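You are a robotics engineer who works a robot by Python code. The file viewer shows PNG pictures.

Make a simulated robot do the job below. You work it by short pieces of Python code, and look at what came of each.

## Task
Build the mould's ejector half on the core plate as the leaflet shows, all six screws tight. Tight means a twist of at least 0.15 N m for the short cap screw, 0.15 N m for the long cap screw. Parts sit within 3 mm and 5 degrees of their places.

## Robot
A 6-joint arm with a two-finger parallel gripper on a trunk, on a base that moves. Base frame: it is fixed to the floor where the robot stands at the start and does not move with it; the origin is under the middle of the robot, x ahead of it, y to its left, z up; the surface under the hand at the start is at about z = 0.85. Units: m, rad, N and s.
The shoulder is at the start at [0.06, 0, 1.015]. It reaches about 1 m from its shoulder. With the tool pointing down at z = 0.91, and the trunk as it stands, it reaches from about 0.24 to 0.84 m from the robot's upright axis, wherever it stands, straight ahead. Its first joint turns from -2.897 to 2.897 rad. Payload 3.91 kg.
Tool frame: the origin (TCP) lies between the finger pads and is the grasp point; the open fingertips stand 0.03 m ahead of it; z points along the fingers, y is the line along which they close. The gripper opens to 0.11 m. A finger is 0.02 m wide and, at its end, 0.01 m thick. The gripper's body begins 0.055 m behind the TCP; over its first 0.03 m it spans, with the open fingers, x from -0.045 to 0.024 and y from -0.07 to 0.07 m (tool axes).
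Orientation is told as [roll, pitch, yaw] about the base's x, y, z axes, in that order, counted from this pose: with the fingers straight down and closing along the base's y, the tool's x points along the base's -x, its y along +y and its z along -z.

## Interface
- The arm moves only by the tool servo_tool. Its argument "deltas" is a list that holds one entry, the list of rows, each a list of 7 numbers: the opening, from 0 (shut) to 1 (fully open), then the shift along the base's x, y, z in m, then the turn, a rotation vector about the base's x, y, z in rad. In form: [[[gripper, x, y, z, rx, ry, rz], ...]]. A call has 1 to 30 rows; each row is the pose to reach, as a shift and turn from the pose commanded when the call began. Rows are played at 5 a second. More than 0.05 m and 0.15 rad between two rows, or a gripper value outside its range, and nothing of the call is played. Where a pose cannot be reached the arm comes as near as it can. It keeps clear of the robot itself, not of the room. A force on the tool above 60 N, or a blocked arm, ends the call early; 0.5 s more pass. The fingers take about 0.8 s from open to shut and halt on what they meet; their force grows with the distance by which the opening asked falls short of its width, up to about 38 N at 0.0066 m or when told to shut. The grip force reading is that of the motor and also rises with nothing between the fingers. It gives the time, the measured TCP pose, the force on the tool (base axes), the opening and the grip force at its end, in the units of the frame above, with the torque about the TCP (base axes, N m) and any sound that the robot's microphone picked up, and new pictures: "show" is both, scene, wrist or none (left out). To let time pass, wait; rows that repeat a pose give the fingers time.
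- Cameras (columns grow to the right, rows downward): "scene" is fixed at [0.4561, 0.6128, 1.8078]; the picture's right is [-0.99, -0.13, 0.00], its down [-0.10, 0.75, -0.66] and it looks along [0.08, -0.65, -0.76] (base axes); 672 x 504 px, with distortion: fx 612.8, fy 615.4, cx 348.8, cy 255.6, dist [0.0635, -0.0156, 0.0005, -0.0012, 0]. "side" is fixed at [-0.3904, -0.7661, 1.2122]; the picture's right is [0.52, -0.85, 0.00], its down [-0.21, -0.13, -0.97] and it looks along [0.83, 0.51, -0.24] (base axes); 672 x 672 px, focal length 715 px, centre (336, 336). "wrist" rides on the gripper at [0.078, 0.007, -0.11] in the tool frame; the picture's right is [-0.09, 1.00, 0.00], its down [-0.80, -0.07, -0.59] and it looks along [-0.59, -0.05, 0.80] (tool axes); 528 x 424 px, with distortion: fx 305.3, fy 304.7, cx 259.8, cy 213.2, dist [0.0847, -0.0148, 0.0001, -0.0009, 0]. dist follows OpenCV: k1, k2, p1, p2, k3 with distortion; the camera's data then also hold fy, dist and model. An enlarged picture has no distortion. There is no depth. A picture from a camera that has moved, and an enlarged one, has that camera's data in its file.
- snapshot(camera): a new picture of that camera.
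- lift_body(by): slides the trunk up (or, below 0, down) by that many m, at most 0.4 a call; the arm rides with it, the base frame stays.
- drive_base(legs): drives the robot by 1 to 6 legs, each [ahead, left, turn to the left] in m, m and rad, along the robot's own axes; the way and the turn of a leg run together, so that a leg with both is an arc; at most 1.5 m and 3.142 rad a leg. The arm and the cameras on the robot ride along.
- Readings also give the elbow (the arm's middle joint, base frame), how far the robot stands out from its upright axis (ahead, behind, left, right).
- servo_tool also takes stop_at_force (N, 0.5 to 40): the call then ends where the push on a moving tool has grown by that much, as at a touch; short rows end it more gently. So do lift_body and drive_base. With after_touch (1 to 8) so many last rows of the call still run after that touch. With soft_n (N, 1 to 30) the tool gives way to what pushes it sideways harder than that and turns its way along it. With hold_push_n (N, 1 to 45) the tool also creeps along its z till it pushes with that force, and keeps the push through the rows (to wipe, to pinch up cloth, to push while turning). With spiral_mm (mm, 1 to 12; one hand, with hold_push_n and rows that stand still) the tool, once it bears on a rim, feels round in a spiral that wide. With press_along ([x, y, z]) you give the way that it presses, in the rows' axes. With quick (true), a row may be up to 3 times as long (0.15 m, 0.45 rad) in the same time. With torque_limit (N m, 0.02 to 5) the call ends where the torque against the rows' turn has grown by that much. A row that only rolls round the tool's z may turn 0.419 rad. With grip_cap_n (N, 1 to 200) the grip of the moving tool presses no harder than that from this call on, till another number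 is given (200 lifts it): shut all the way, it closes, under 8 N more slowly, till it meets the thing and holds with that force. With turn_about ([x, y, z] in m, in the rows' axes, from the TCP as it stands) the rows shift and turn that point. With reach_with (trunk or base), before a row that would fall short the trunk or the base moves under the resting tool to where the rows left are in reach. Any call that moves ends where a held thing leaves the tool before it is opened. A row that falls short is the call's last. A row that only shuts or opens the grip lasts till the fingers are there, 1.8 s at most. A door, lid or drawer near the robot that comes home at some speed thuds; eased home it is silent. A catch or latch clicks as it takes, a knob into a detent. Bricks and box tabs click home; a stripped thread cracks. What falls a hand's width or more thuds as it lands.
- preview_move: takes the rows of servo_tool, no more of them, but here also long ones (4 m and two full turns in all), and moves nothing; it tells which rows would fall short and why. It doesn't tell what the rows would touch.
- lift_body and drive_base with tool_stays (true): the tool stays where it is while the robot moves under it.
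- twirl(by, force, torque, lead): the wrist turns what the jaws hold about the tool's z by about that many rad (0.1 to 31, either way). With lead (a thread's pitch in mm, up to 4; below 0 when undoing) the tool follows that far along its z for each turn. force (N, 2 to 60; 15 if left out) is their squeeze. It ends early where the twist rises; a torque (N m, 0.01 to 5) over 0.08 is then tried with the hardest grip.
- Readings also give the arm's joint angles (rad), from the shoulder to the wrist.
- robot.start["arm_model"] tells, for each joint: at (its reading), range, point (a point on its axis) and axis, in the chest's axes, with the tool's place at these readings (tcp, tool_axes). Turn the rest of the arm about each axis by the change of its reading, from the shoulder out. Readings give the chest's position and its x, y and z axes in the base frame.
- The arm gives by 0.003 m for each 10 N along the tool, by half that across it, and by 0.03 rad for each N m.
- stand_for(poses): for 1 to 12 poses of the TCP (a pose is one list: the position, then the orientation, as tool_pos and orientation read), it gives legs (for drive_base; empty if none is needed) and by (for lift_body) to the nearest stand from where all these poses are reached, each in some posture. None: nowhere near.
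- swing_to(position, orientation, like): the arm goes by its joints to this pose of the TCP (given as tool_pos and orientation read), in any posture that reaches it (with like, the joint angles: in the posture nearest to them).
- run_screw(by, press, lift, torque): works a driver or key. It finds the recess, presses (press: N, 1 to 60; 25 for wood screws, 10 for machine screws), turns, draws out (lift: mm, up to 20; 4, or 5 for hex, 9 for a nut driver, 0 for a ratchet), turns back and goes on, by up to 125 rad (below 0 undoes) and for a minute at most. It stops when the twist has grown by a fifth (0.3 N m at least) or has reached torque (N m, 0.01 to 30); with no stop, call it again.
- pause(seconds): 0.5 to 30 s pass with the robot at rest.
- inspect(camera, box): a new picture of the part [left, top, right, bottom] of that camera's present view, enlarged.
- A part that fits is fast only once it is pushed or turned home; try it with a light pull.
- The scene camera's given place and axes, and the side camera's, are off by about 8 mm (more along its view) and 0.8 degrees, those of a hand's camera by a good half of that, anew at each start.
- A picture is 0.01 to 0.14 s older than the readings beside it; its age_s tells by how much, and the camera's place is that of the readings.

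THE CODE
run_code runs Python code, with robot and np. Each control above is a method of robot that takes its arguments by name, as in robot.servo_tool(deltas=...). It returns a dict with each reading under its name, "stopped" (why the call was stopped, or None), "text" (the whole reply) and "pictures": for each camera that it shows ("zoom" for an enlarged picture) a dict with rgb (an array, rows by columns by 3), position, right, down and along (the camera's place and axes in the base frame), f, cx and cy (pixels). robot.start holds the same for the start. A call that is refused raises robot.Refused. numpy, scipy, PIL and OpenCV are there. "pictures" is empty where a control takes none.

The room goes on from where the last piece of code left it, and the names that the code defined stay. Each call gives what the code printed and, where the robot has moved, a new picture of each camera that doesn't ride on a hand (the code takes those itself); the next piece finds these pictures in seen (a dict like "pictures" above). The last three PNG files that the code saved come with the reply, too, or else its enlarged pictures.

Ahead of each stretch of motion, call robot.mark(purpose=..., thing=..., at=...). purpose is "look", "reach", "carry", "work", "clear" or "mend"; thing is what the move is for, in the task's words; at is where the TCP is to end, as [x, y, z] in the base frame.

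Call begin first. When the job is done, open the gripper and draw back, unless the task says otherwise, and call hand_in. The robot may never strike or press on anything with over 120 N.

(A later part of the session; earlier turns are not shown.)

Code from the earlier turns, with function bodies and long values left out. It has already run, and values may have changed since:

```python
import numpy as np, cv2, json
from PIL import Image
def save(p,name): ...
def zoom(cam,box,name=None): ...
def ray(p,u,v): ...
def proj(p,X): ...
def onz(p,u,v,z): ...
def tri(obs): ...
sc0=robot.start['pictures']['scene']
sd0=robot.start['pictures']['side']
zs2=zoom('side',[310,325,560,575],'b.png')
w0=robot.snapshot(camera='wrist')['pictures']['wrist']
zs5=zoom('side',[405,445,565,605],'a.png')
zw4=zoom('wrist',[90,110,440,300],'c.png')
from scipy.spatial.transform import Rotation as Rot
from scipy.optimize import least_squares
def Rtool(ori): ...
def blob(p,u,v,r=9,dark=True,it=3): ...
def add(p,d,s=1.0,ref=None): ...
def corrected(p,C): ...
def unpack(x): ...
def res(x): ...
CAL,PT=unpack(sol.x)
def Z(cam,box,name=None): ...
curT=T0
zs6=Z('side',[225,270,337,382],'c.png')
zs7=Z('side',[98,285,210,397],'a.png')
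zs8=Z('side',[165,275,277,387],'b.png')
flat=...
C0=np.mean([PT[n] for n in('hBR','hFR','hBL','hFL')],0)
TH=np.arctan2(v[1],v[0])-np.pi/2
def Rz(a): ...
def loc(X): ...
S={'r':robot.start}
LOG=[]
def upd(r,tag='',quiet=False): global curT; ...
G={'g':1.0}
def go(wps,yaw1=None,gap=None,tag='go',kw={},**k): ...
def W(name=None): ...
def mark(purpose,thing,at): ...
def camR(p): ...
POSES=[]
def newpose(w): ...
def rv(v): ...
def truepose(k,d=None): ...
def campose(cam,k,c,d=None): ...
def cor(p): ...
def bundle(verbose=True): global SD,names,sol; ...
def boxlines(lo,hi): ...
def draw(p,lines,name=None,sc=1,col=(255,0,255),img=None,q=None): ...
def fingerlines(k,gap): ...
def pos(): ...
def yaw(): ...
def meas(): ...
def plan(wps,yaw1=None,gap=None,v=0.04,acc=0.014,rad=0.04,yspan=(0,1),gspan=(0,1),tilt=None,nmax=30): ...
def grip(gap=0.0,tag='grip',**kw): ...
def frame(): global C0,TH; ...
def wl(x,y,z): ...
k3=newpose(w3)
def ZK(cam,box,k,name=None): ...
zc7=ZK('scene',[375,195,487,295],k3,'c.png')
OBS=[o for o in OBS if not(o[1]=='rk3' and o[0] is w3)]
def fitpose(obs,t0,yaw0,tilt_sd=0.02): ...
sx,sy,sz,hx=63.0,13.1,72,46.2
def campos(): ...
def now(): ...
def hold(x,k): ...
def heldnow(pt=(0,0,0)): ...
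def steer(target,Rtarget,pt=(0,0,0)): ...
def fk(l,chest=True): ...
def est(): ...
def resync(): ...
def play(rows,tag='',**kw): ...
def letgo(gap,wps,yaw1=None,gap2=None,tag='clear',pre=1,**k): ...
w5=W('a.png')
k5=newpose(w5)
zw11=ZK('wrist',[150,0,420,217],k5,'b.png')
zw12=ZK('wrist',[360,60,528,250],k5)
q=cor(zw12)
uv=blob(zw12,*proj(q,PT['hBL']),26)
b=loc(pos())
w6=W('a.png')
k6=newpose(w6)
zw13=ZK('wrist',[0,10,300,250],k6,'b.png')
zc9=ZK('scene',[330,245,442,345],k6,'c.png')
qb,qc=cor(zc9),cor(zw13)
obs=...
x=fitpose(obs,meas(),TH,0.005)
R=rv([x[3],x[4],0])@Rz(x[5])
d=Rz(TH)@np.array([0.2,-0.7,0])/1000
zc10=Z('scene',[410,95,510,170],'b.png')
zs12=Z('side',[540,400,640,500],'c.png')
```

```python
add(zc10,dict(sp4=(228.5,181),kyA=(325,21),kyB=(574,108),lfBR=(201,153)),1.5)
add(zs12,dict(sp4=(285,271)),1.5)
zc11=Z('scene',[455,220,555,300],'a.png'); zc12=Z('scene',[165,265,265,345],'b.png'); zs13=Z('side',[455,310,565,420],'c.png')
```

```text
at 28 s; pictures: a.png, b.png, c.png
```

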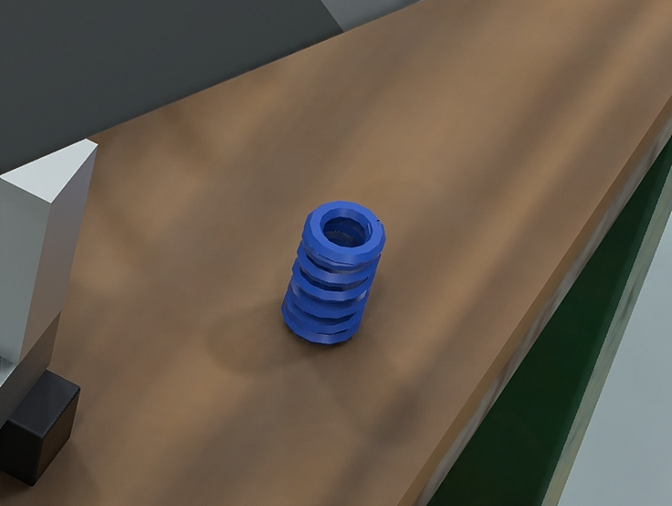

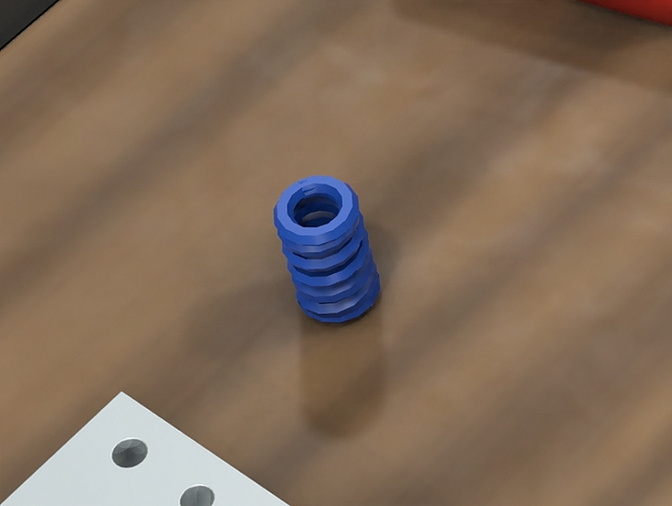

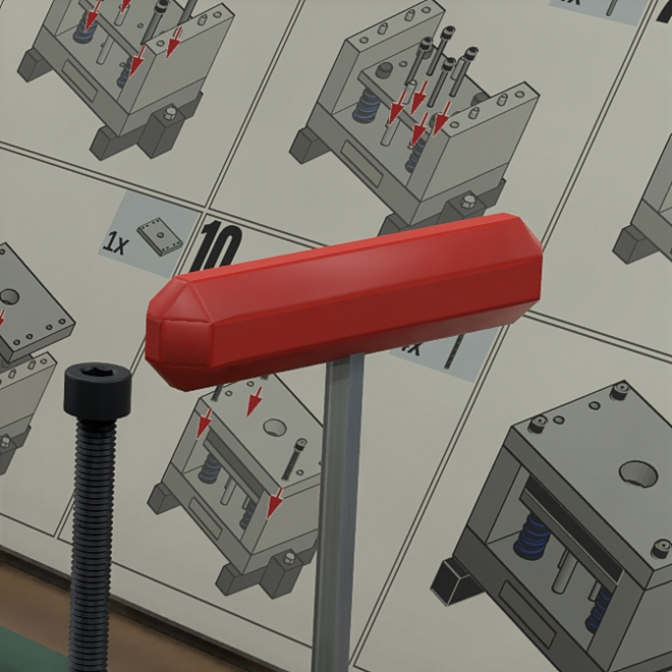

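```python
add(zc11,dict(sp2=(344.5,226.5)),1.2); add(zc12,dict(sp3=(316.5,204)),1.2)
add(zs13,dict(kyA=(535,268),kyB=(155,342)),4)
add(zw4,dict(sp2=(357,36)),1.2)
flat.append(['sp1','sp2','sp3','sp4'])
bundle(); frame()
for n in 'sp1 sp2 sp3 sp4 kyA kyB keyb'.split(): print(n,PT[n],np.round(loc(PT[n]),1))
zt=0.8497
print('leaflet foot',loc(onz(cor(zc10),201,153,zt+0.002)),loc(onz(cor(sc0),341,215,zt+0.002)))
print('leaflet top-left',loc(tri([(cor(sc0),274.5,85.5),(cor(sd0),496,214)])[0]))
# sizes
def size(p,X,px): q=cor(p); return px*np.dot(np.array(X)-q['position'],q['along'])/q['f']*1000
print('spring OD',size(zs12,PT['sp4'],152),'ID',size(zs12,PT['sp4'],80),'pocket',size(zs6,PT['sFR'],106),'guide',size(zs6,PT['gF'],39),'dowel',size(zs6,PT['dFR'],33),'screw hole',size(zs6,PT['hFR'],36))
print('P head',size(zs2,PT['P4'],35),'P shank',size(zs2,PT['P4'],24),'E head',size(zs2,PT['E4'],28),'E shank',size(zs2,PT['E4'],15),'S head',size(zs5,PT['S2'],53),'S shank',size(zs5,PT['S2'],33))
print('holes',size(zs7,PT['mpFR'],37),size(zs7,PT['meFR'],24),size(zs7,PT['mgF'],35),size(zs7,PT['msR'],29),'black',size(zs8,PT['kF'],31),size(zs8,PT['kR'],28),'top',size(zs6,PT['tC'],89),size(zs6,PT['t3'],28))
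```

```text
cost 152.70549182943452 wrist [ 0.0016  0.0045 -0.0002  0.0032 -0.0082  0.0055] sd [0.0005 0.0002 0.0004 0.0009 0.0011 0.0012]
1 vs cam [ 0.1148  0.4345 -0.0814] vs read [ 0.0711 -0.7315  0.2326] [ 0.0007 -0.0003 -0.0001]
2 vs cam [0.5084 0.1536 0.1683] vs read [-0.007  -0.7423  0.2274] [-0.0001 -0.0005  0.0001]
3 vs cam [-0.2841 -0.2212  0.8654] vs read [-0.7569 -0.2632  0.7211] [-0.0005  0.0006 -0.    ]
4 vs cam [ 2.2345  0.5942 -0.0051] vs read [-0.4175 -0.6706 -0.2388] [ 0.0006 -0.0002  0.0002]
5 vs cam [ 0.3484  0.227  -0.6133] vs read [0.1323 0.4538 0.6063] [-0.      0.0001 -0.0001]
6 vs cam [ 0.7016 -0.1063 -0.3964] vs read [-1.0857  0.1706 -0.6996] [ 0.0001  0.0004 -0.0002]
  outlier P4 wrist 1 [2.6528 3.4868]
sp1 [0.5178 0.1134 0.8937] [-37.7 215.1  -8.1]
sp2 [ 0.2625 -0.2003  0.8937] [-115.6 -181.8   -8.1]
sp3 [ 0.7968 -0.0324  0.8935] [277.1 217.4  -8.2]
sp4 [ 0.394  -0.6036  0.8936] [ 189.9 -476.    -8.1]
kyA [ 0.3727 -0.5577  0.994 ] [ 149.6 -445.6   92.3]
kyB [ 0.2937 -0.5164  0.9961] [  60.4 -446.2   94.4]
keyb [ 0.3332 -0.5369  0.8854] [ 104.9 -445.7  -16.3]
leaflet foot [ 230.3037 -535.8517  -50.026 ] [ 233.1412 -120.2275  -50.026 ]
leaflet top-left [ 379.174  -113.9448  214.7112]
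spring OD 25.752691539396626 ID 13.554048178629802 pocket 26.249946953953884 guide 9.857947260635854 dowel 7.975839633940468 screw hole 8.609158541234233
P head 15.289873584933568 P shank 10.484484743954447 E head 11.84587028955396 E shank 6.346001940832477 S head 13.228971357703454 S shank 8.23690669441913
holes 11.74993823895401 7.797421602473336 11.430517897290638 9.308533671264446 black 10.60709617275956 9.423646925535344 top 32.32143190979035 9.6414229815005
at 28 s; pictures: none, as the robot has not moved
```

```python
w7=W(); k7=newpose(w7); w7['k']=k7
POSES[k7]['d'][:3]=est()-POSES[k7]['C'][0]
def toolboxes(k,boxes):
    t,Rt=truepose(k); return [(t+Rt@(a/1000),t+Rt@(b/1000)) for lo,hi in boxes for a,b in boxlines(lo,hi)]
BX=[([-24,-57,-110],[24,57,-55]),([-45,-30,-110],[-24,30,-65]),([60,-12,-145],[110,26,-100])]
p=Z('side',[165,185,285,305]); draw(p,toolboxes(k7,BX),'a.png',1.3)
p=Z('scene',[335,215,455,315]); draw(p,toolboxes(k7,BX),'b.png',1.3)
sdk1=dict(cam='side'); 
_=draw(zc7,toolboxes(k3,BX),'c.png',1.3)
```

```text
at 28 s; pictures: a.png, b.png, c.png
```

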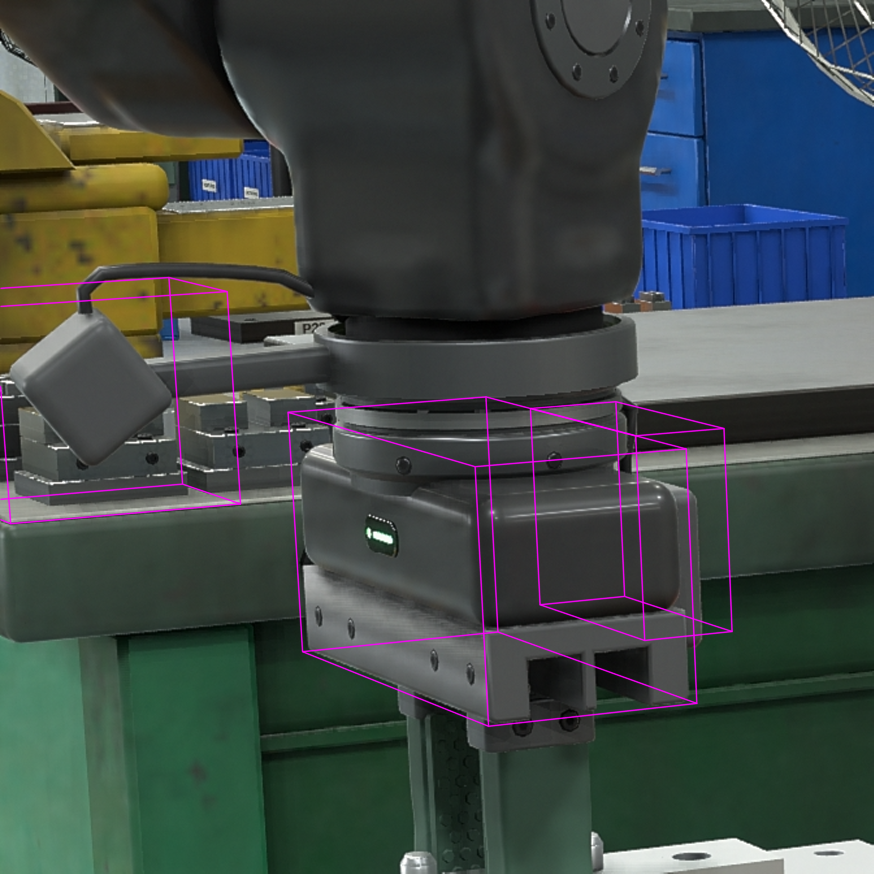

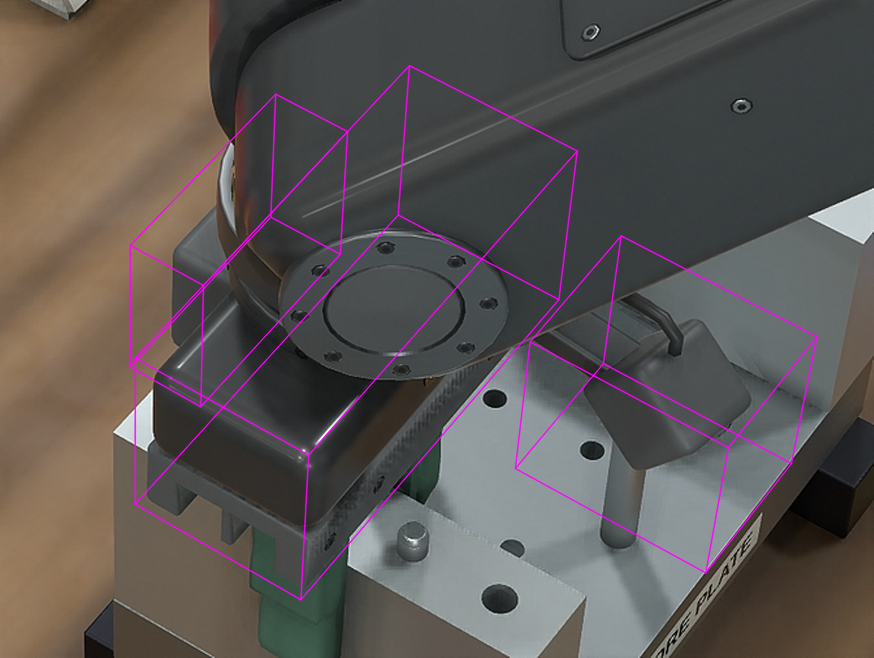

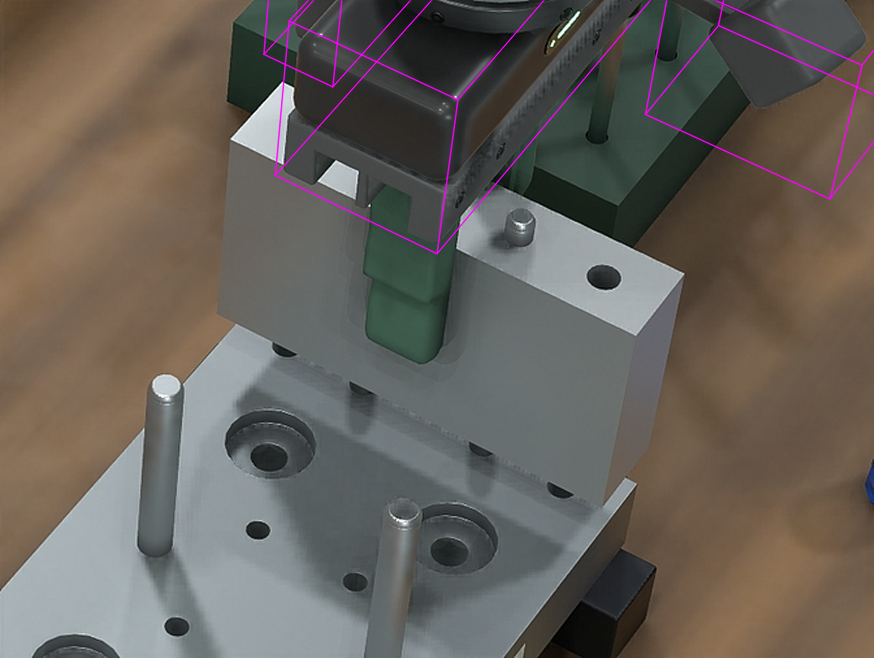

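```python
import time
YM=TH-np.pi/2
mark('clear','second spacer block',wl(0,85,125))
grip(0.044,'open'); resync()
s=loc(PT['sp1'])
mark('reach','first spring',wl(s[0],s[1],6))
go([wl(0,85,150),wl(s[0],s[1],135),wl(s[0],s[1],6)],YM,0.044,rad=[0.035,0.06],yspan=(0.17,0.8),tag='toSp1')
def snapk(name=None):
    w=W(name); k=newpose(w); w['k']=k; POSES[k]['T']=(est(),curT[1]); POSES[k]['d'][:3]=0.75*(est()-POSES[k]['C'][0]); return w,k
w,k=snapk('a.png'); zw=ZK('wrist',[180,90,330,260],k,'b.png')
def circ(c,r,R=np.eye(3),n=24):
    P=[np.array(c)+R@np.array([np.cos(a),np.sin(a),0])*r/1000 for a in np.linspace(0,2*np.pi,n+1)]
    return list(zip(P[:-1],P[1:]))
_=draw(zw,circ(PT['sp1'],12.2)+circ(PT['sp1'],6.6)+circ(PT['sp1']-[0,0,.044],12.2),'b.png',2)
```

```text
open t 28.9 pos [0.49, -0.0197, 0.9659] ori [0.003, -0.007, -0.494] F [0.0, -0.2, 0.1] M [-0.01, -0.01, 0.0] gap 0.044 gf 0.1 q7 0.599   
    loc [-0.  84.5 63.6] est-cmd (loc) mm [-0.1  0.4  2.3]
    ['mean force: [0.22, 0.07, -0.94]']
toSp1 t 34.0 pos [0.518, 0.1137, 0.9053] ori [-0.004, -0.002, -2.056] F [-0.6, 0.0, -0.3] M [0.01, -0.02, 0.01] gap 0.044 gf 0.0 q7 2.433   
    loc [-38.1 215.4   3.4] est-cmd (loc) mm [-0.5  0.3 -2.6]
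at 34 s; pictures: scene, side, a.png, b.png
```

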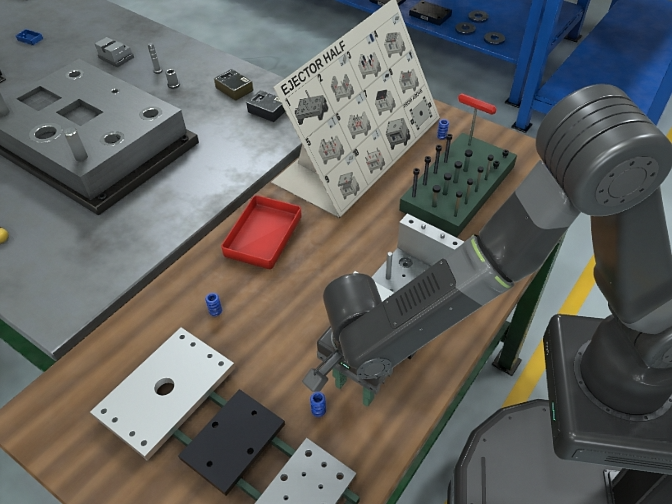

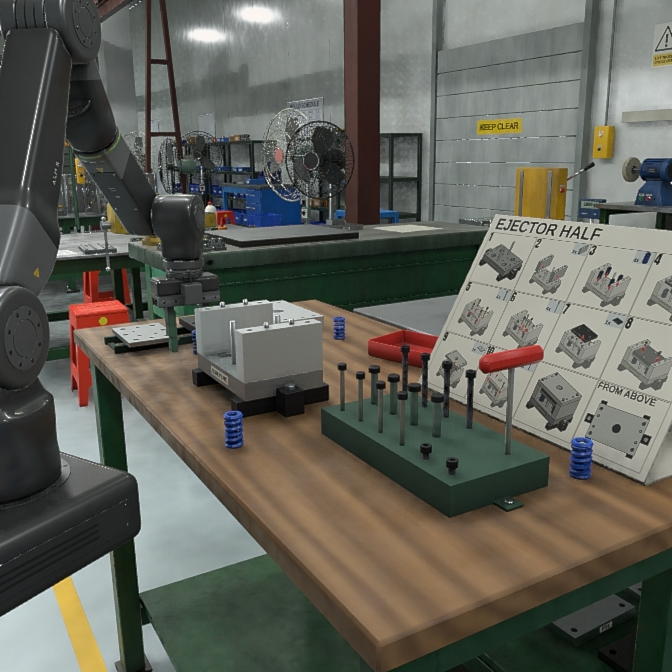

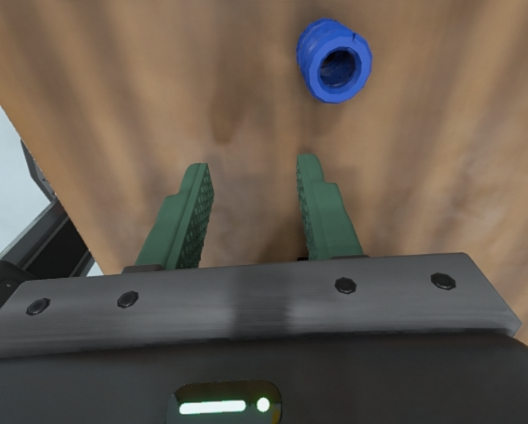

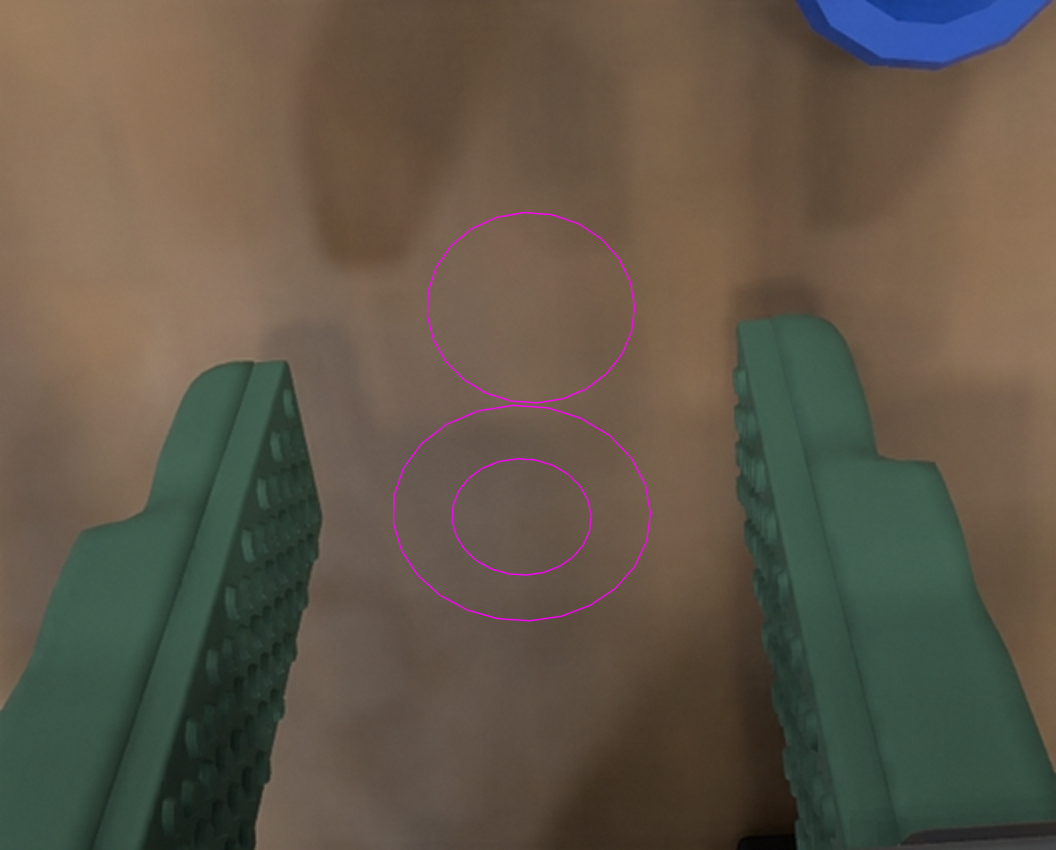

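```python
print(LOG[-1][1]['text'])
zw=ZK('wrist',[270,0,400,120],k,'a.png'); zc=Z('scene',[270,360,382,444],'b.png')
a=np.asarray(seen['scene']['rgb']).astype(float); b=np.asarray(sc0['rgb']).astype(float)
Image.fromarray(np.clip(np.abs(a-b)*3,0,255).astype(np.uint8)).save('c.png')
```

```text
clock: 34.0
tool_pos: [0.518, 0.1137, 0.9053]
orientation: [-0.004, -0.002, -2.056]
contact_force: [-0.6, 0.0, -0.3]
moment: [0.01, -0.02, 0.01]
finger_gap: 0.044
finger_force: 0.0
joint angles: [-0.38, 0.667, 0.0, 1.614, 0.003, 0.864, 2.433]
elbow: [0.2677, 0.0856, 1.3835]
joints allow a turn about the tool's z of: [0.524, -5.411]
trunk travel left (down, up): [-0.43, 0.11]
robot x, y, heading: [-0.0006, -0.0002, -0.002]
stands out: [0.584, 0.28, 0.28, 0.28]
chest position: [0.0007, 0.0006, 1.0151]
chest axes: [[1.0, 0.0, -0.0011], [0.0, 1.0, -0.0005], [0.0011, 0.0005, 1.0]]
at 34 s; pictures: a.png, b.png, c.png
```

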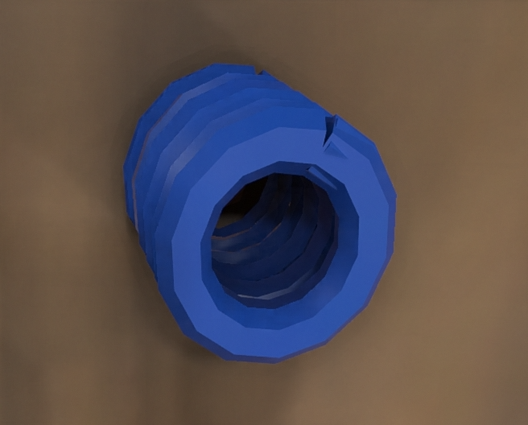

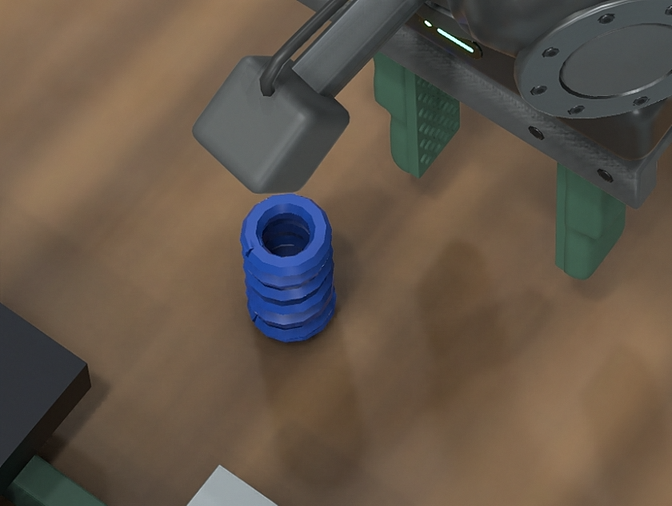

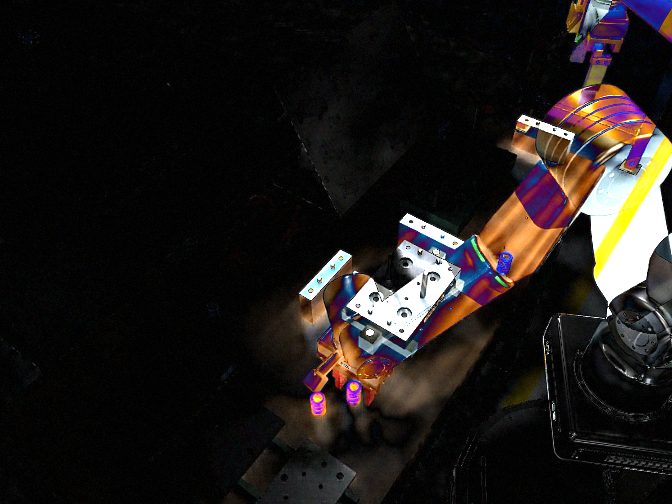

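```python
X,e=tri([(cor(zw),279.5,245.5),(cor(zc),286.5,232)]); print(loc(X),e,loc(onz(cor(zw),279.5,245.5,0.8936)),loc(onz(cor(zc),286.5,232,0.8936)))
s=loc(onz(cor(zw),279.5,245.5,0.8936)); resync(); c=loc(pos())
mark('mend','first spring',wl(s[0],s[1],5))
go([wl(s[0],c[1]+18,5),wl(s[0],s[1],5)],YM,0.044,v=0.025,acc=0.01,rad=0.02,tag='toSp1b')
w,k=snapk(); zw=ZK('wrist',[180,90,330,260],k)
sp=wl(s[0],s[1],-8.1)
_=draw(zw,circ(sp,12.2)+circ(sp,6.6)+circ(sp-[0,0,.044],12.2),'b.png',2)
```

```text
[ -0.0157 263.9489 -14.9062] [0.00028763396070946535, 0.00028763396070934083] [ -1.216  265.7779  -8.126 ] [ -2.6226 266.4167  -8.126 ]
toSp1b t 36.0 pos [0.5748, 0.1407, 0.9056] ori [0.002, 0.002, -2.065] F [0.6, 0.3, -0.9] M [0.01, 0.0, 0.01] gap 0.044 gf 0.0 q7 2.45   
    loc [ -0.7 265.5   4. ] est-cmd (loc) mm [ 0.5 -0.3 -1. ]
at 36 s; pictures: scene, side, b.png
```

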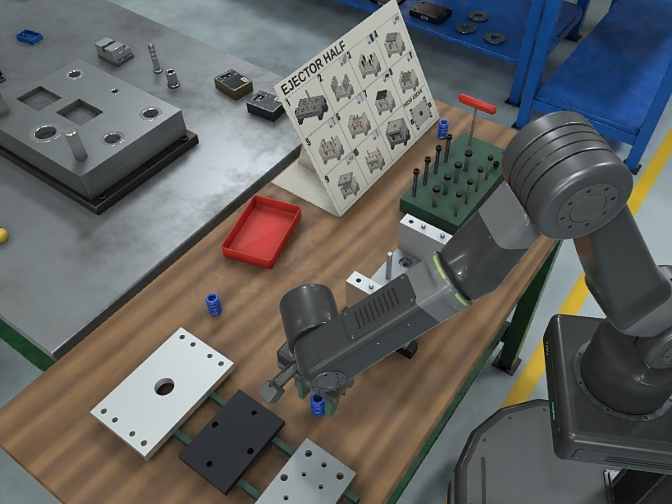

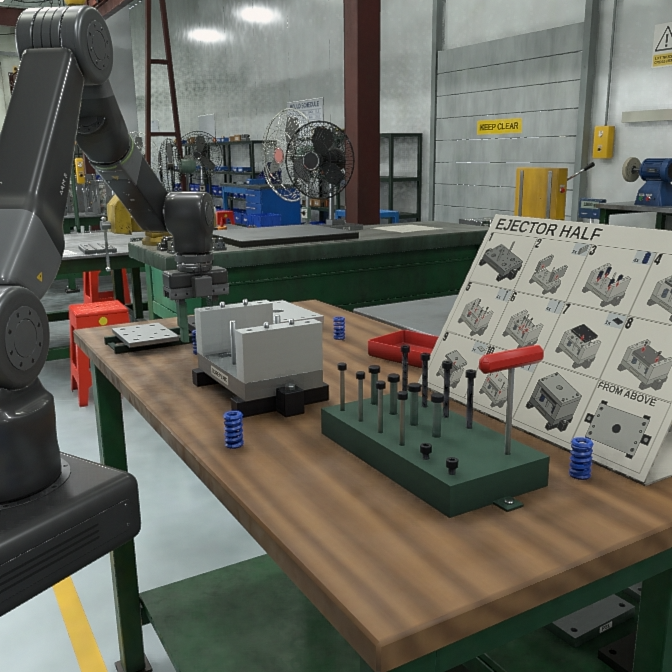

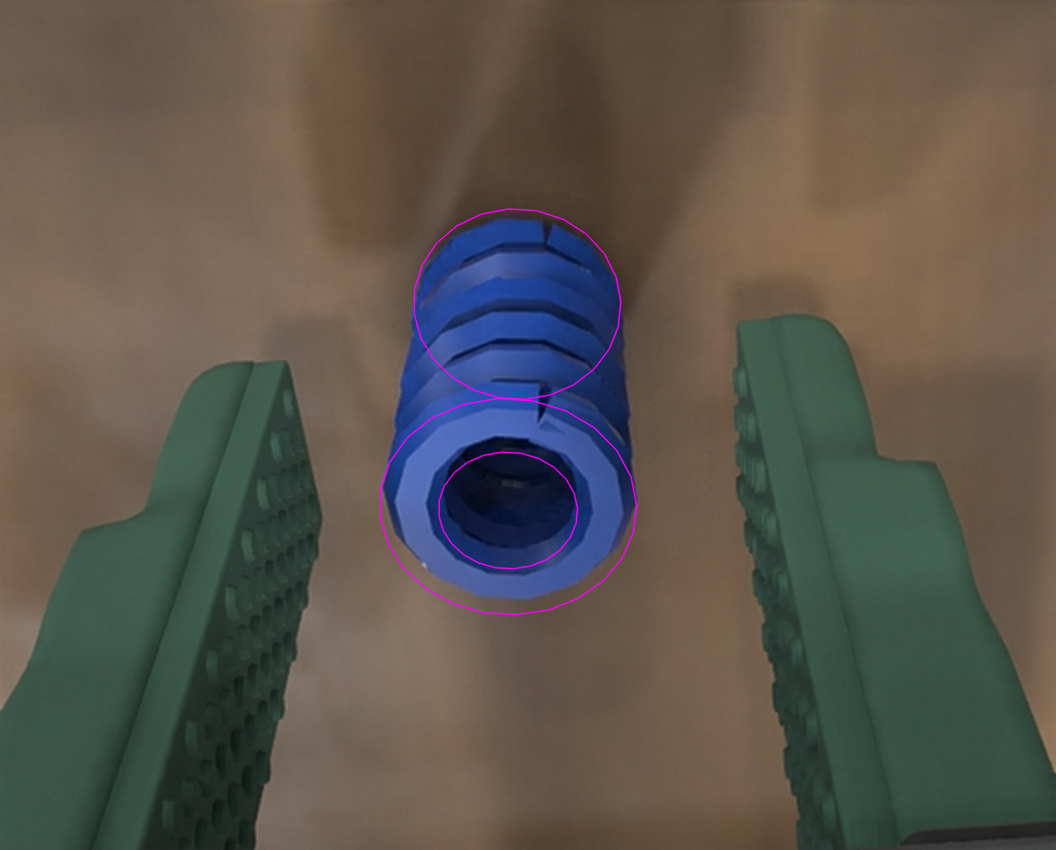

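```python
mark('reach','first spring',pos())
grip()
w,kg=snapk(); zg=ZK('wrist',[180,90,330,260],kg,'c.png')
mark('carry','first spring',wl(-30,50,51))
c=loc(pos())
go([wl(c[0],c[1],160),wl(-30.1,50.2,160),wl(-30.1,50.2,62)],YM,rad=[0.07,0.035],tag='carry')
w,k=snapk('a.png'); zw=ZK('wrist',[180,90,330,260],k,'b.png')
```

```text
grip t 37.1 pos [0.5747, 0.1407, 0.9052] ori [0.0, 0.0, -2.065] F [-0.7, -0.6, 0.2] M [0.01, 0.03, -0.01] gap 0.0236 gf 38.0 q7 2.452   
    loc [ -0.6 266.4   4.3] est-cmd (loc) mm [ 0.6  0.6 -0.7]
    ['mean force: [-0.07, -0.12, 0.04]']
carry t 40.7 pos [0.4484, -0.0368, 0.9641] ori [0.0, 0.0, -2.065] F [-0.1, -0.6, 0.2] M [0.01, -0.02, 0.02] gap 0.0236 gf 37.5 q7 2.138   
    loc [-28.3  50.3  62.7] est-cmd (loc) mm [1.8 0.1 0.7]
at 41 s; pictures: scene, side, c.png, a.png, b.png
```

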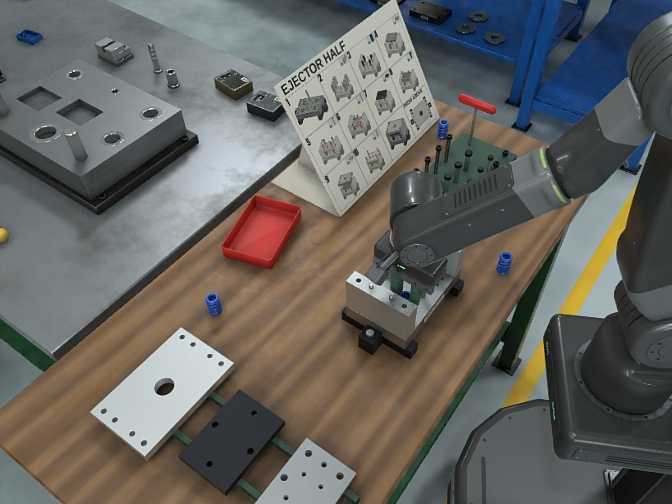

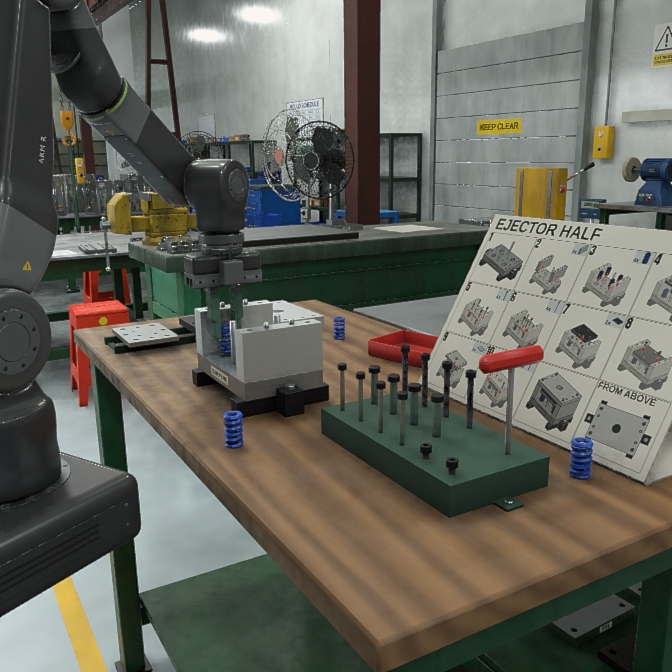

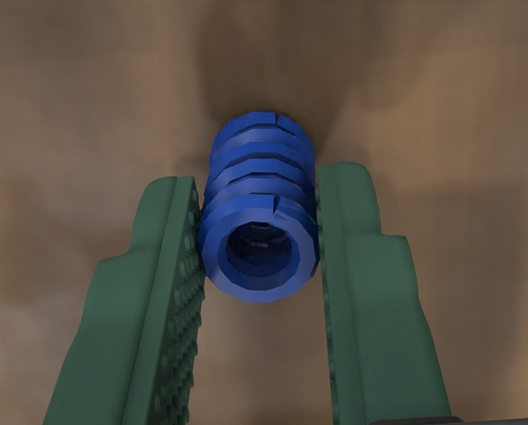

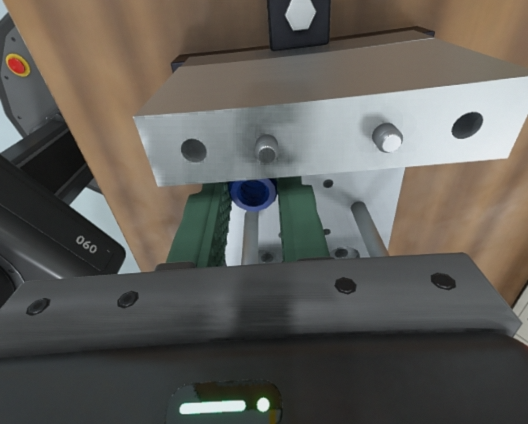

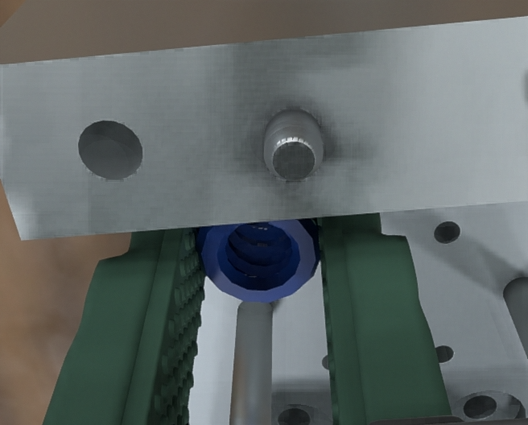

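```python
from scipy.ndimage import map_coordinates, gaussian_filter
BASE={'scene':sc0,'side':sd0}
def view(cam,k):
    if cam=='wrist':
        p={kk:w0[kk] for kk in('f','fy','cx','cy','dist')}
    else: p={kk:BASE[cam][kk] for kk in('f','fy','cx','cy','dist') if kk in BASE[cam]}
    p['cam']=cam; p['k']=k; return p
SIZE={'wrist':(528,424),'scene':(672,504),'side':(672,672)}
def zoomat(cam,k,X,half=None):
    uv=proj(cor(view(cam,k)),X); Wd,Hh=SIZE[cam]; hw=half or (60 if cam!='wrist' else 60); hh=hw*Hh/Wd
    if not(0<uv[0]<Wd and 0<uv[1]<Hh): return None
    u=np.clip(uv[0],hw,Wd-hw); v=np.clip(uv[1],hh,Hh-hh)
    return ZK(cam,[u-hw,v-hh,u+hw,v+hh],k)
def gray(p): return gaussian_filter(np.asarray(p['rgb']).astype(float)@[.3,.5,.2],0.8)
def findcirc(p,X,r,pol=1,srch=2.5,ang=None,g=None):
    """shift of a level circle (radius r mm) in picture p; pol 1: darker inside, -1: lighter, 0: either"""
    q=cor(p); g=gray(p) if g is None else g; a=np.linspace(0,2*np.pi,48,endpoint=False) if ang is None else ang
    c=proj(q,X); pxmm=q['f']/np.dot(X-q['position'],q['along'])/1000
    def ring(rr):
        e=proj(q,X+np.stack([np.cos(a),np.sin(a),0*a],1)*rr/1000); t=proj(q,X+np.stack([np.cos(a+.01),np.sin(a+.01),0*a],1)*rr/1000)-e
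        n=np.stack([t[:,1],-t[:,0]],1); n/=np.linalg.norm(n,axis=1)[:,None]; n*=np.sign(((e-c)*n).sum(1))[:,None]; return e,n
    def score(e,n,sh):
        P=e[None]+sh[:,None]; o=P+1.2*n; i=P-1.2*n
        d=map_coordinates(g,[o[...,1],o[...,0]],order=1,mode='nearest')-map_coordinates(g,[i[...,1],i[...,0]],order=1,mode='nearest')
        d=np.abs(d) if pol==0 else d*pol
        return (np.sign(d)*np.sqrt(np.abs(d))).mean(1),d
    best=(-1e9,)
    R=srch*pxmm; gr=np.arange(-R,R+.01,1.0); sh=np.stack(np.meshgrid(gr,gr),-1).reshape(-1,2)
    for rr in r+np.array([-.3,-.15,0,.15,.3]):
        e,n=ring(rr); s,_=score(e,n,sh); i=s.argmax()
        if s[i]>best[0]: best=(s[i],sh[i],rr)
    gr=np.arange(-1,1.01,0.125); sh=best[1]+np.stack(np.meshgrid(gr,gr),-1).reshape(-1,2)
    for rr in best[2]+np.array([-.1,-.05,0,.05,.1]):
        e,n=ring(rr); s,d=score(e,n,sh); i=s.argmax()
        if s[i]>=best[0]: best=(s[i],sh[i],rr,(d[i]>4).mean())
    return c+best[1],best[1]/pxmm,best[0],best[2],(best[3] if len(best)>3 else 0),pxmm
FEAT={}   # name: (radius, polarity)
for n,(x,y) in dict(AF=(-46.1,-84.7),AB=(46.1,-84.7),BF=(-46.1,84.7),BB=(46.1,84.7)).items(): PT[n]=wl(x,y,71.9); FEAT[n]=(4.6,1)
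for n in('eFR','eFL','eBR','eBL'): FEAT[n]=(3.5,1)
flat.append(['AF','AB','BF','BB'])
def tile(ims,name,cols=4,sz=200):
    ims=[cv2.resize(i,(sz,sz)) for i in ims]
    while len(ims)%cols: ims.append(np.zeros((sz,sz,3),np.uint8))
    Image.fromarray(np.vstack([np.hstack(ims[i:i+cols]) for i in range(0,len(ims),cols)])).save(name)
def look(k,cams=('wrist',),only=None,name=None,minq=0.8,srch=2.5,keep=True):
    got=[]; ims=[]
    for cam in cams:
        for n,(r,pol) in FEAT.items():
            if only and n not in only: continue
            p=zoomat(cam,k,PT[n])
            if p is None: continue
            uv,sh,s,rr,fr,pxmm=findcirc(p,PT[n],r,pol,srch)
            ok=fr>=minq and s>3.0 and 8<uv[0]<p['rgb'].shape[1]-8 and 8<uv[1]<p['rgb'].shape[0]-8
            if ok:
                print('  ',cam,n,np.round(sh,2),'s %.1f r %.2f fr %.2f'%(s,rr,fr)); got.append((p,n,uv[0],uv[1],0.7 if cam=='wrist' else 0.6))
                im=np.asarray(p['rgb']).astype(np.uint8).copy(); cv2.drawMarker(im,(int(round(uv[0])),int(round(uv[1]))),(255,0,255),0,9,1)
                h=int(pxmm*r*2.2); ims.append(cv2.getRectSubPix(im,(2*h,2*h),(float(uv[0]),float(uv[1]))))
    if name and ims: tile(ims,name)
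    if keep: OBS.extend([({kk:v for kk,v in o[0].items() if kk!='rgb'},)+o[1:] for o in got])
    return got
def pnp(k,got,st=0.0008):
    P=POSES[k]
    def f(d):
        P['d']=d; t,Rt=truepose(k)
        r=[d[:3]/0.0012,d[3:]/0.001,(t-P['T'][0])/st,Rot.from_matrix(Rt@P['T'][1].T).as_rotvec()/0.0015]
        for p,n,u,v,s in got:
            if p['cam']=='wrist': q=cor(p); s2=np.hypot(s,0.00012*q['f']/np.dot(PT[n]-q['position'],q['along'])); r.append((proj(q,PT[n])-[u,v])/s2)
        return np.concatenate(r)
    s=least_squares(f,P['d'].copy(),x_scale=0.001,loss='soft_l1',f_scale=2); f(s.x)
    print('  tcp by sight',np.round(loc(truepose(k)[0]),2),'by readings',np.round(loc(P['T'][0]),2),'res',np.round(s.fun[12:],1)); return truepose(k)
got=look(k,('wrist','scene','side'),name='a.png')
t0=time.time(); bundle(); frame(); print(time.time()-t0)
pnp(k,got)
for n in('AF','AB','BF','BB'): print(n,loc(PT[n]))
def springfit(p,k,ztop):
    """spring's axis in the tool frame, from the ends of its blue outline; ztop: its top along the tool's z (mm)"""
    im=np.asarray(p['rgb']).astype(float); m=(im[...,2]>1.5*im[...,0])&(im[...,2]>1.25*im[...,1])&(im[...,2]>25)
    n,lab,stt,_=cv2.connectedComponentsWithStats(m.astype(np.uint8)); m=lab==1+np.argmax(stt[1:,4])
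    ys,xs=np.nonzero(m); t,Rt=truepose(k); q=cor(p); a=np.linspace(0,2*np.pi,90)
    def ext(x,y):
        P=np.vstack([np.stack([x+r*np.cos(a),y+r*np.sin(a),0*a+z],1) for z,r in((ztop,10.8),(ztop+1.6,12.1),(ztop+42.4,12.1),(ztop+44,10.8))])/1000
        uv=proj(q,t+P@Rt.T); return np.array([uv[:,1].min(),uv[:,1].max(),(uv[:,0].min()+uv[:,0].max())/2])
    ob=np.array([ys.min()-.5,ys.max()+.5,(xs.min()+xs.max())/2]); e0=ext(0,0); J=np.stack([ext(1,0)-e0,ext(0,1)-e0],1)
    y=(ob[2]-e0[2])/J[2,1]
    xb,xt=[(ob[i]-e0[i]-J[i,1]*y)/J[i,0] for i in(0,1)]
    print('  spring in hand: x foot %.2f x top %.2f y %.2f'%(xb,xt,y)); return xb,xt,y
springfit(zg,kg,4.3+8.1); springfit(zw,k,4.3+8.1)
```

```text
wrist BF [0.7  0.39] s 6.6 r 4.55 fr 1.00
   wrist BB [0.7  1.04] s 10.2 r 4.55 fr 1.00
   wrist eBL [0.83 0.48] s 7.1 r 3.40 fr 1.00
   scene BF [ 0.1  -0.12] s 8.0 r 4.55 fr 1.00
   scene BB [ 0.5  -0.41] s 11.5 r 4.50 fr 1.00
   side AF [-0.49 -0.27] s 7.8 r 4.35 fr 1.00
   side AB [-0.33 -0.13] s 9.5 r 4.35 fr 1.00
   side BB [-0.19 -0.11] s 10.0 r 4.20 fr 1.00
cost 176.5477724707209 wrist [ 0.0016  0.0045 -0.0002  0.0032 -0.0081  0.0057] sd [0.0004 0.0002 0.0004 0.0008 0.001  0.0012]
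6 vs cam [ 0.7763 -0.2384 -0.3369] vs read [-1.0109  0.0386 -0.6401] [ 0.0001  0.0003 -0.0002]
7 vs cam [0.381  0.302  0.2117] vs read [-0.381  -0.302  -0.2117] [-0.0002 -0.0007  0.0004]
8 vs cam [ 0.1863  0.2815 -0.0533] vs read [-0.1863 -0.2815  0.0533] [-0.0002 -0.0006  0.0001]
9 vs cam [-0.2461  0.3965  0.1067] vs read [ 0.2461 -0.3965 -0.1067] [ 0.     -0.0005  0.0002]
10 vs cam [ 0.8102 -0.0247  0.2138] vs read [-0.8102  0.0247 -0.2138] [ 0.0003 -0.0008 -0.0001]
11 vs cam [ 0.2619  0.0992 -0.6235] vs read [-0.7874  0.6994 -0.216 ] [ 0.     -0.0005  0.0004]
  outlier P4 wrist 1 [2.6392 3.5197]
1.4750151634216309
  tcp by sight [-29.47  50.62  62.36] by readings [-28.45  50.37  62.58] res [-0.1  0.  -0.1 -0.1  0.  -0.1]
AF [-46.1804 -84.6431  71.8088]
AB [ 46.0196 -84.6207  71.8088]
BF [-46.1879  84.81    72.1837]
BB [45.7956 84.1671 72.1959]
  spring in hand: x foot -0.62 x top 0.17 y -0.13
  spring in hand: x foot -26.12 x top -0.11 y 0.16
at 41 s; pictures: a.png
```

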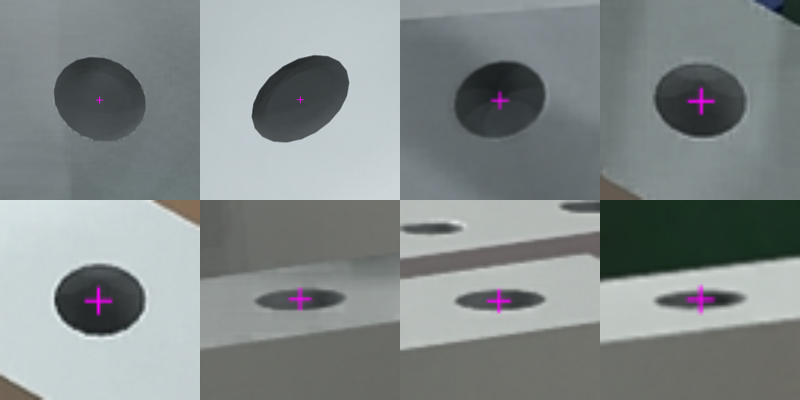

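```python
def lower(dxy,dz,f=6,tag='lower',first=0.003,step=0.004,rot=(0,0,0),g=None,**kw):
    d=Rz(TH)@np.array([dxy[0],dxy[1],0])/1000; dz=dz/1000
    n=max(1,int(np.ceil((dz-first)/step))); zs=np.r_[first,first+(dz-first)*np.arange(1,n+1)/n]
    return play([[G['g'] if g is None else g,d[0],d[1],-z,*rot] for z in zs],tag,stop_at_force=f,**kw)
r=lower((-0.6,-0.2),15)
```

```text
lower t 42.3 pos [0.4464, -0.037, 0.9526] ori [0.0, 0.002, -2.065] F [1.1, -0.4, -0.7] M [0.04, -0.04, -0.01] gap 0.0236 gf 38.1 q7 2.136 STOP stopped in row 4: the force on the tool changed by as much as was asked; the commanded pose now lies on the row's line, as far along as the tool got 
    loc [-30.3  49.4  50.9] est-cmd (loc) mm [ 0.5 -0.6  4. ]
at 42 s; pictures: scene, side
```

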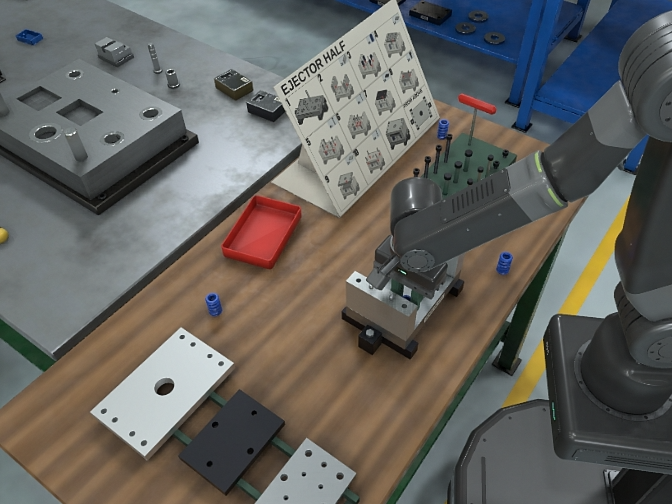

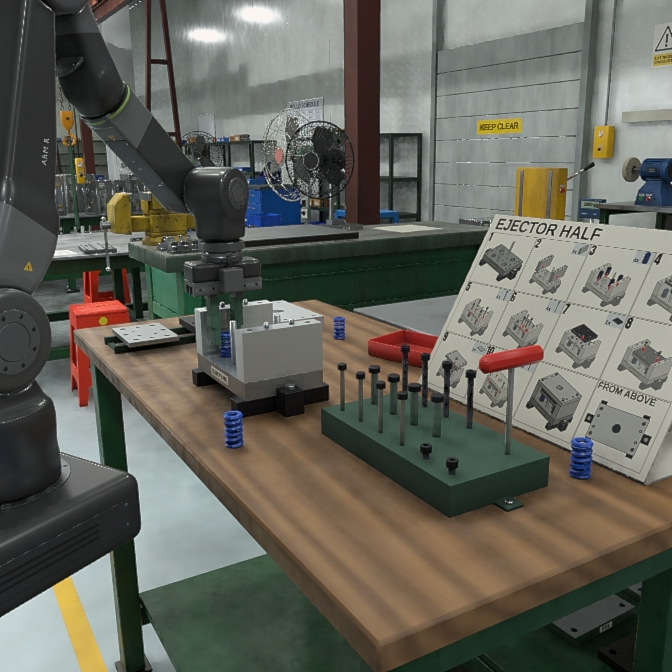

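```python
def fetch_spring(n,label,path,yw,rad,yspan=(0.2,0.8)):
    c=loc(pos()); mark('clear',S.get('last','spring'),wl(c[0],c[1],130))
    grip(0.036,'open'); resync(); c=loc(pos())
    s=loc(PT[n]); mark('reach',label,wl(s[0],s[1],6.5)); S['last']=label
    go([wl(c[0],c[1],150)]+path+[wl(s[0],s[1],6.5)],yw,0.044,rad=rad,yspan=yspan,gspan=(0.25,0.6),tag='to '+n)
    w,k=snapk(); zw=ZK('wrist',[180,90,330,260],k)
    draw(zw,circ(PT[n],12.2)+circ(PT[n]-[0,0,.044],12.2),'a.png',1)
    return springfit(zw,k,loc(est())[2]+8.1)
def place_spring(label,path,xy,rad,yspan=(0.2,0.8)):
    grip()
    w,kg=snapk(); zg=ZK('wrist',[180,90,330,260],kg); ztop=loc(est())[2]+8.1
    xb,xt,y=springfit(zg,kg,ztop); xh=(xb+xt)/2+0.1
    mark('carry',label,wl(xy[0],xy[1],ztop+38.6)); resync()
    go(path+[wl(xy[0],xy[1]-xh,160),wl(xy[0],xy[1]-xh,ztop+44+6)],YM,rad=rad,yspan=yspan,tag='carry')
    w,k=snapk('a.png'); got=look(k,name='b.png'); t,Rt=pnp(k,got)
    foot=loc(t+Rt@np.array([xh,0,ztop+44])/1000); print('  foot',foot)
    return np.array(xy)-foot[:2],foot[2]
S['last']='first spring'
s=loc(PT['sp3'])
fetch_spring('sp3','second spring',[wl(s[0],s[1],125)],YM,[0.03,0.08])
```

```text
open t 43.0 pos [0.4461, -0.0372, 0.9521] ori [0.0, 0.002, -2.065] F [0.6, 0.6, -0.4] M [-0.01, 0.0, 0.0] gap 0.0364 gf 0.1 q7 2.135   
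    loc [-30.2  49.1  50.3] est-cmd (loc) mm [ 0.1 -0.3 -0.6]
    ['mean force: [0.41, 0.07, -0.11]']
to sp3 t 46.6 pos [0.797, -0.0333, 0.9085] ori [-0.002, 0.003, -2.056] F [0.8, 0.6, -1.1] M [0.03, -0.01, 0.0] gap 0.0434 gf 0.1 q7 2.098   
    loc [277.3 218.2   6.4] est-cmd (loc) mm [ 0.2  0.9 -0.1]
  spring in hand: x foot -0.10 x top 0.86 y 0.31
at 47 s; pictures: scene, side, a.png
```

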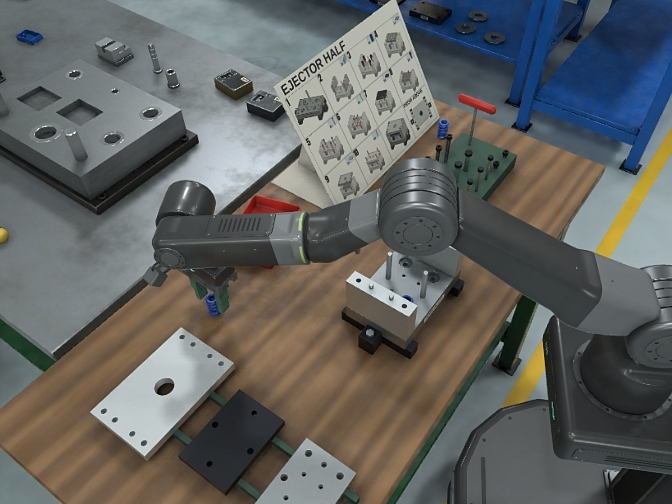

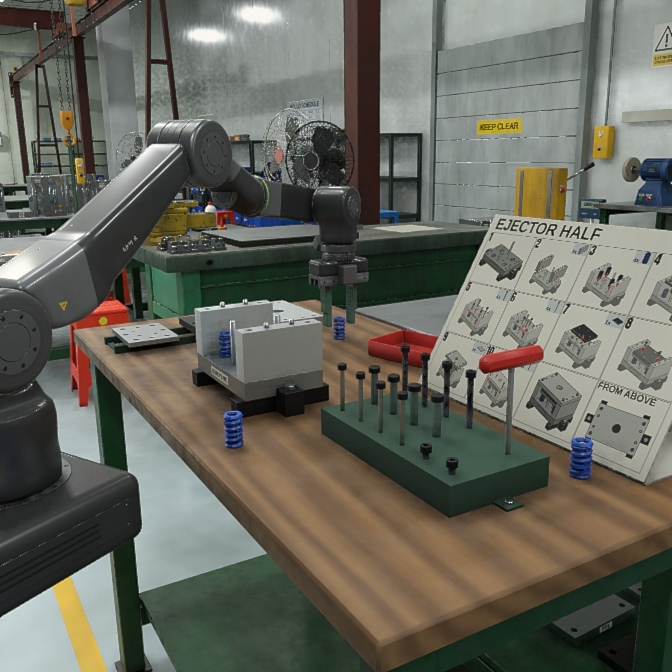

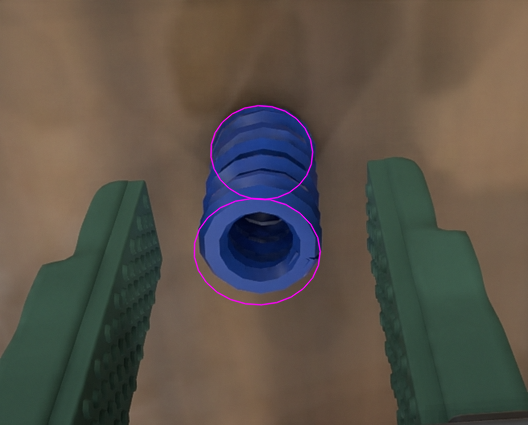

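```python
c=loc(pos())
d,zf=place_spring('second spring',[wl(c[0],c[1],160)],(30.0,50.2),[0.12,0.035])
print(d,zf)
if np.abs(d).max()<2.5: r=lower(d,zf+8.5)
```

```text
grip t 47.8 pos [0.7973, -0.0338, 0.9088] ori [-0.004, 0.003, -2.056] F [-0.1, -0.6, 0.2] M [0.0, -0.01, -0.01] gap 0.0233 gf 37.9 q7 2.098   
    loc [277.9 217.4   6.7] est-cmd (loc) mm [0.8 0.1 0.2]
    ['mean force: [-0.1, -0.02, -0.05]']
  spring in hand: x foot 0.07 x top 0.95 y -0.28
carry t 51.3 pos [0.4999, -0.0644, 0.9668] ori [0.007, -0.005, -2.063] F [-0.9, -0.3, -0.1] M [0.02, -0.01, 0.01] gap 0.0233 gf 38.0 q7 2.072   
    loc [29.3 50.  64.8] est-cmd (loc) mm [-0.7  0.4  0.1]
   wrist BF [1.01 0.27] s 10.1 r 4.55 fr 1.00
   wrist BB [1.15 0.09] s 7.0 r 4.55 fr 1.00
   wrist eBR [1.   0.27] s 9.7 r 3.35 fr 1.00
  tcp by sight [28.19 50.21 64.72] by readings [29.33 49.95 64.84] res [-0.2 -0.3 -0.3  0.6  0.1 -0.4]
  foot [28.4849 50.6168  5.9327]
[ 1.5151 -0.4168] 5.9326983736242
lower t 52.5 pos [0.5, -0.0662, 0.9605] ori [0.006, -0.004, -2.063] F [-0.1, 0.8, -0.1] M [0.01, 0.0, 0.0] gap 0.0233 gf 38.6 q7 2.07 STOP stopped in row 4: the force on the tool changed by as much as was asked; the commanded pose now lies on the row's line, as far along as the tool got 
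    loc [30.7 48.9 58.4] est-cmd (loc) mm [-0.9 -0.3  8. ]
at 53 s; pictures: scene, side, a.png, b.png
```

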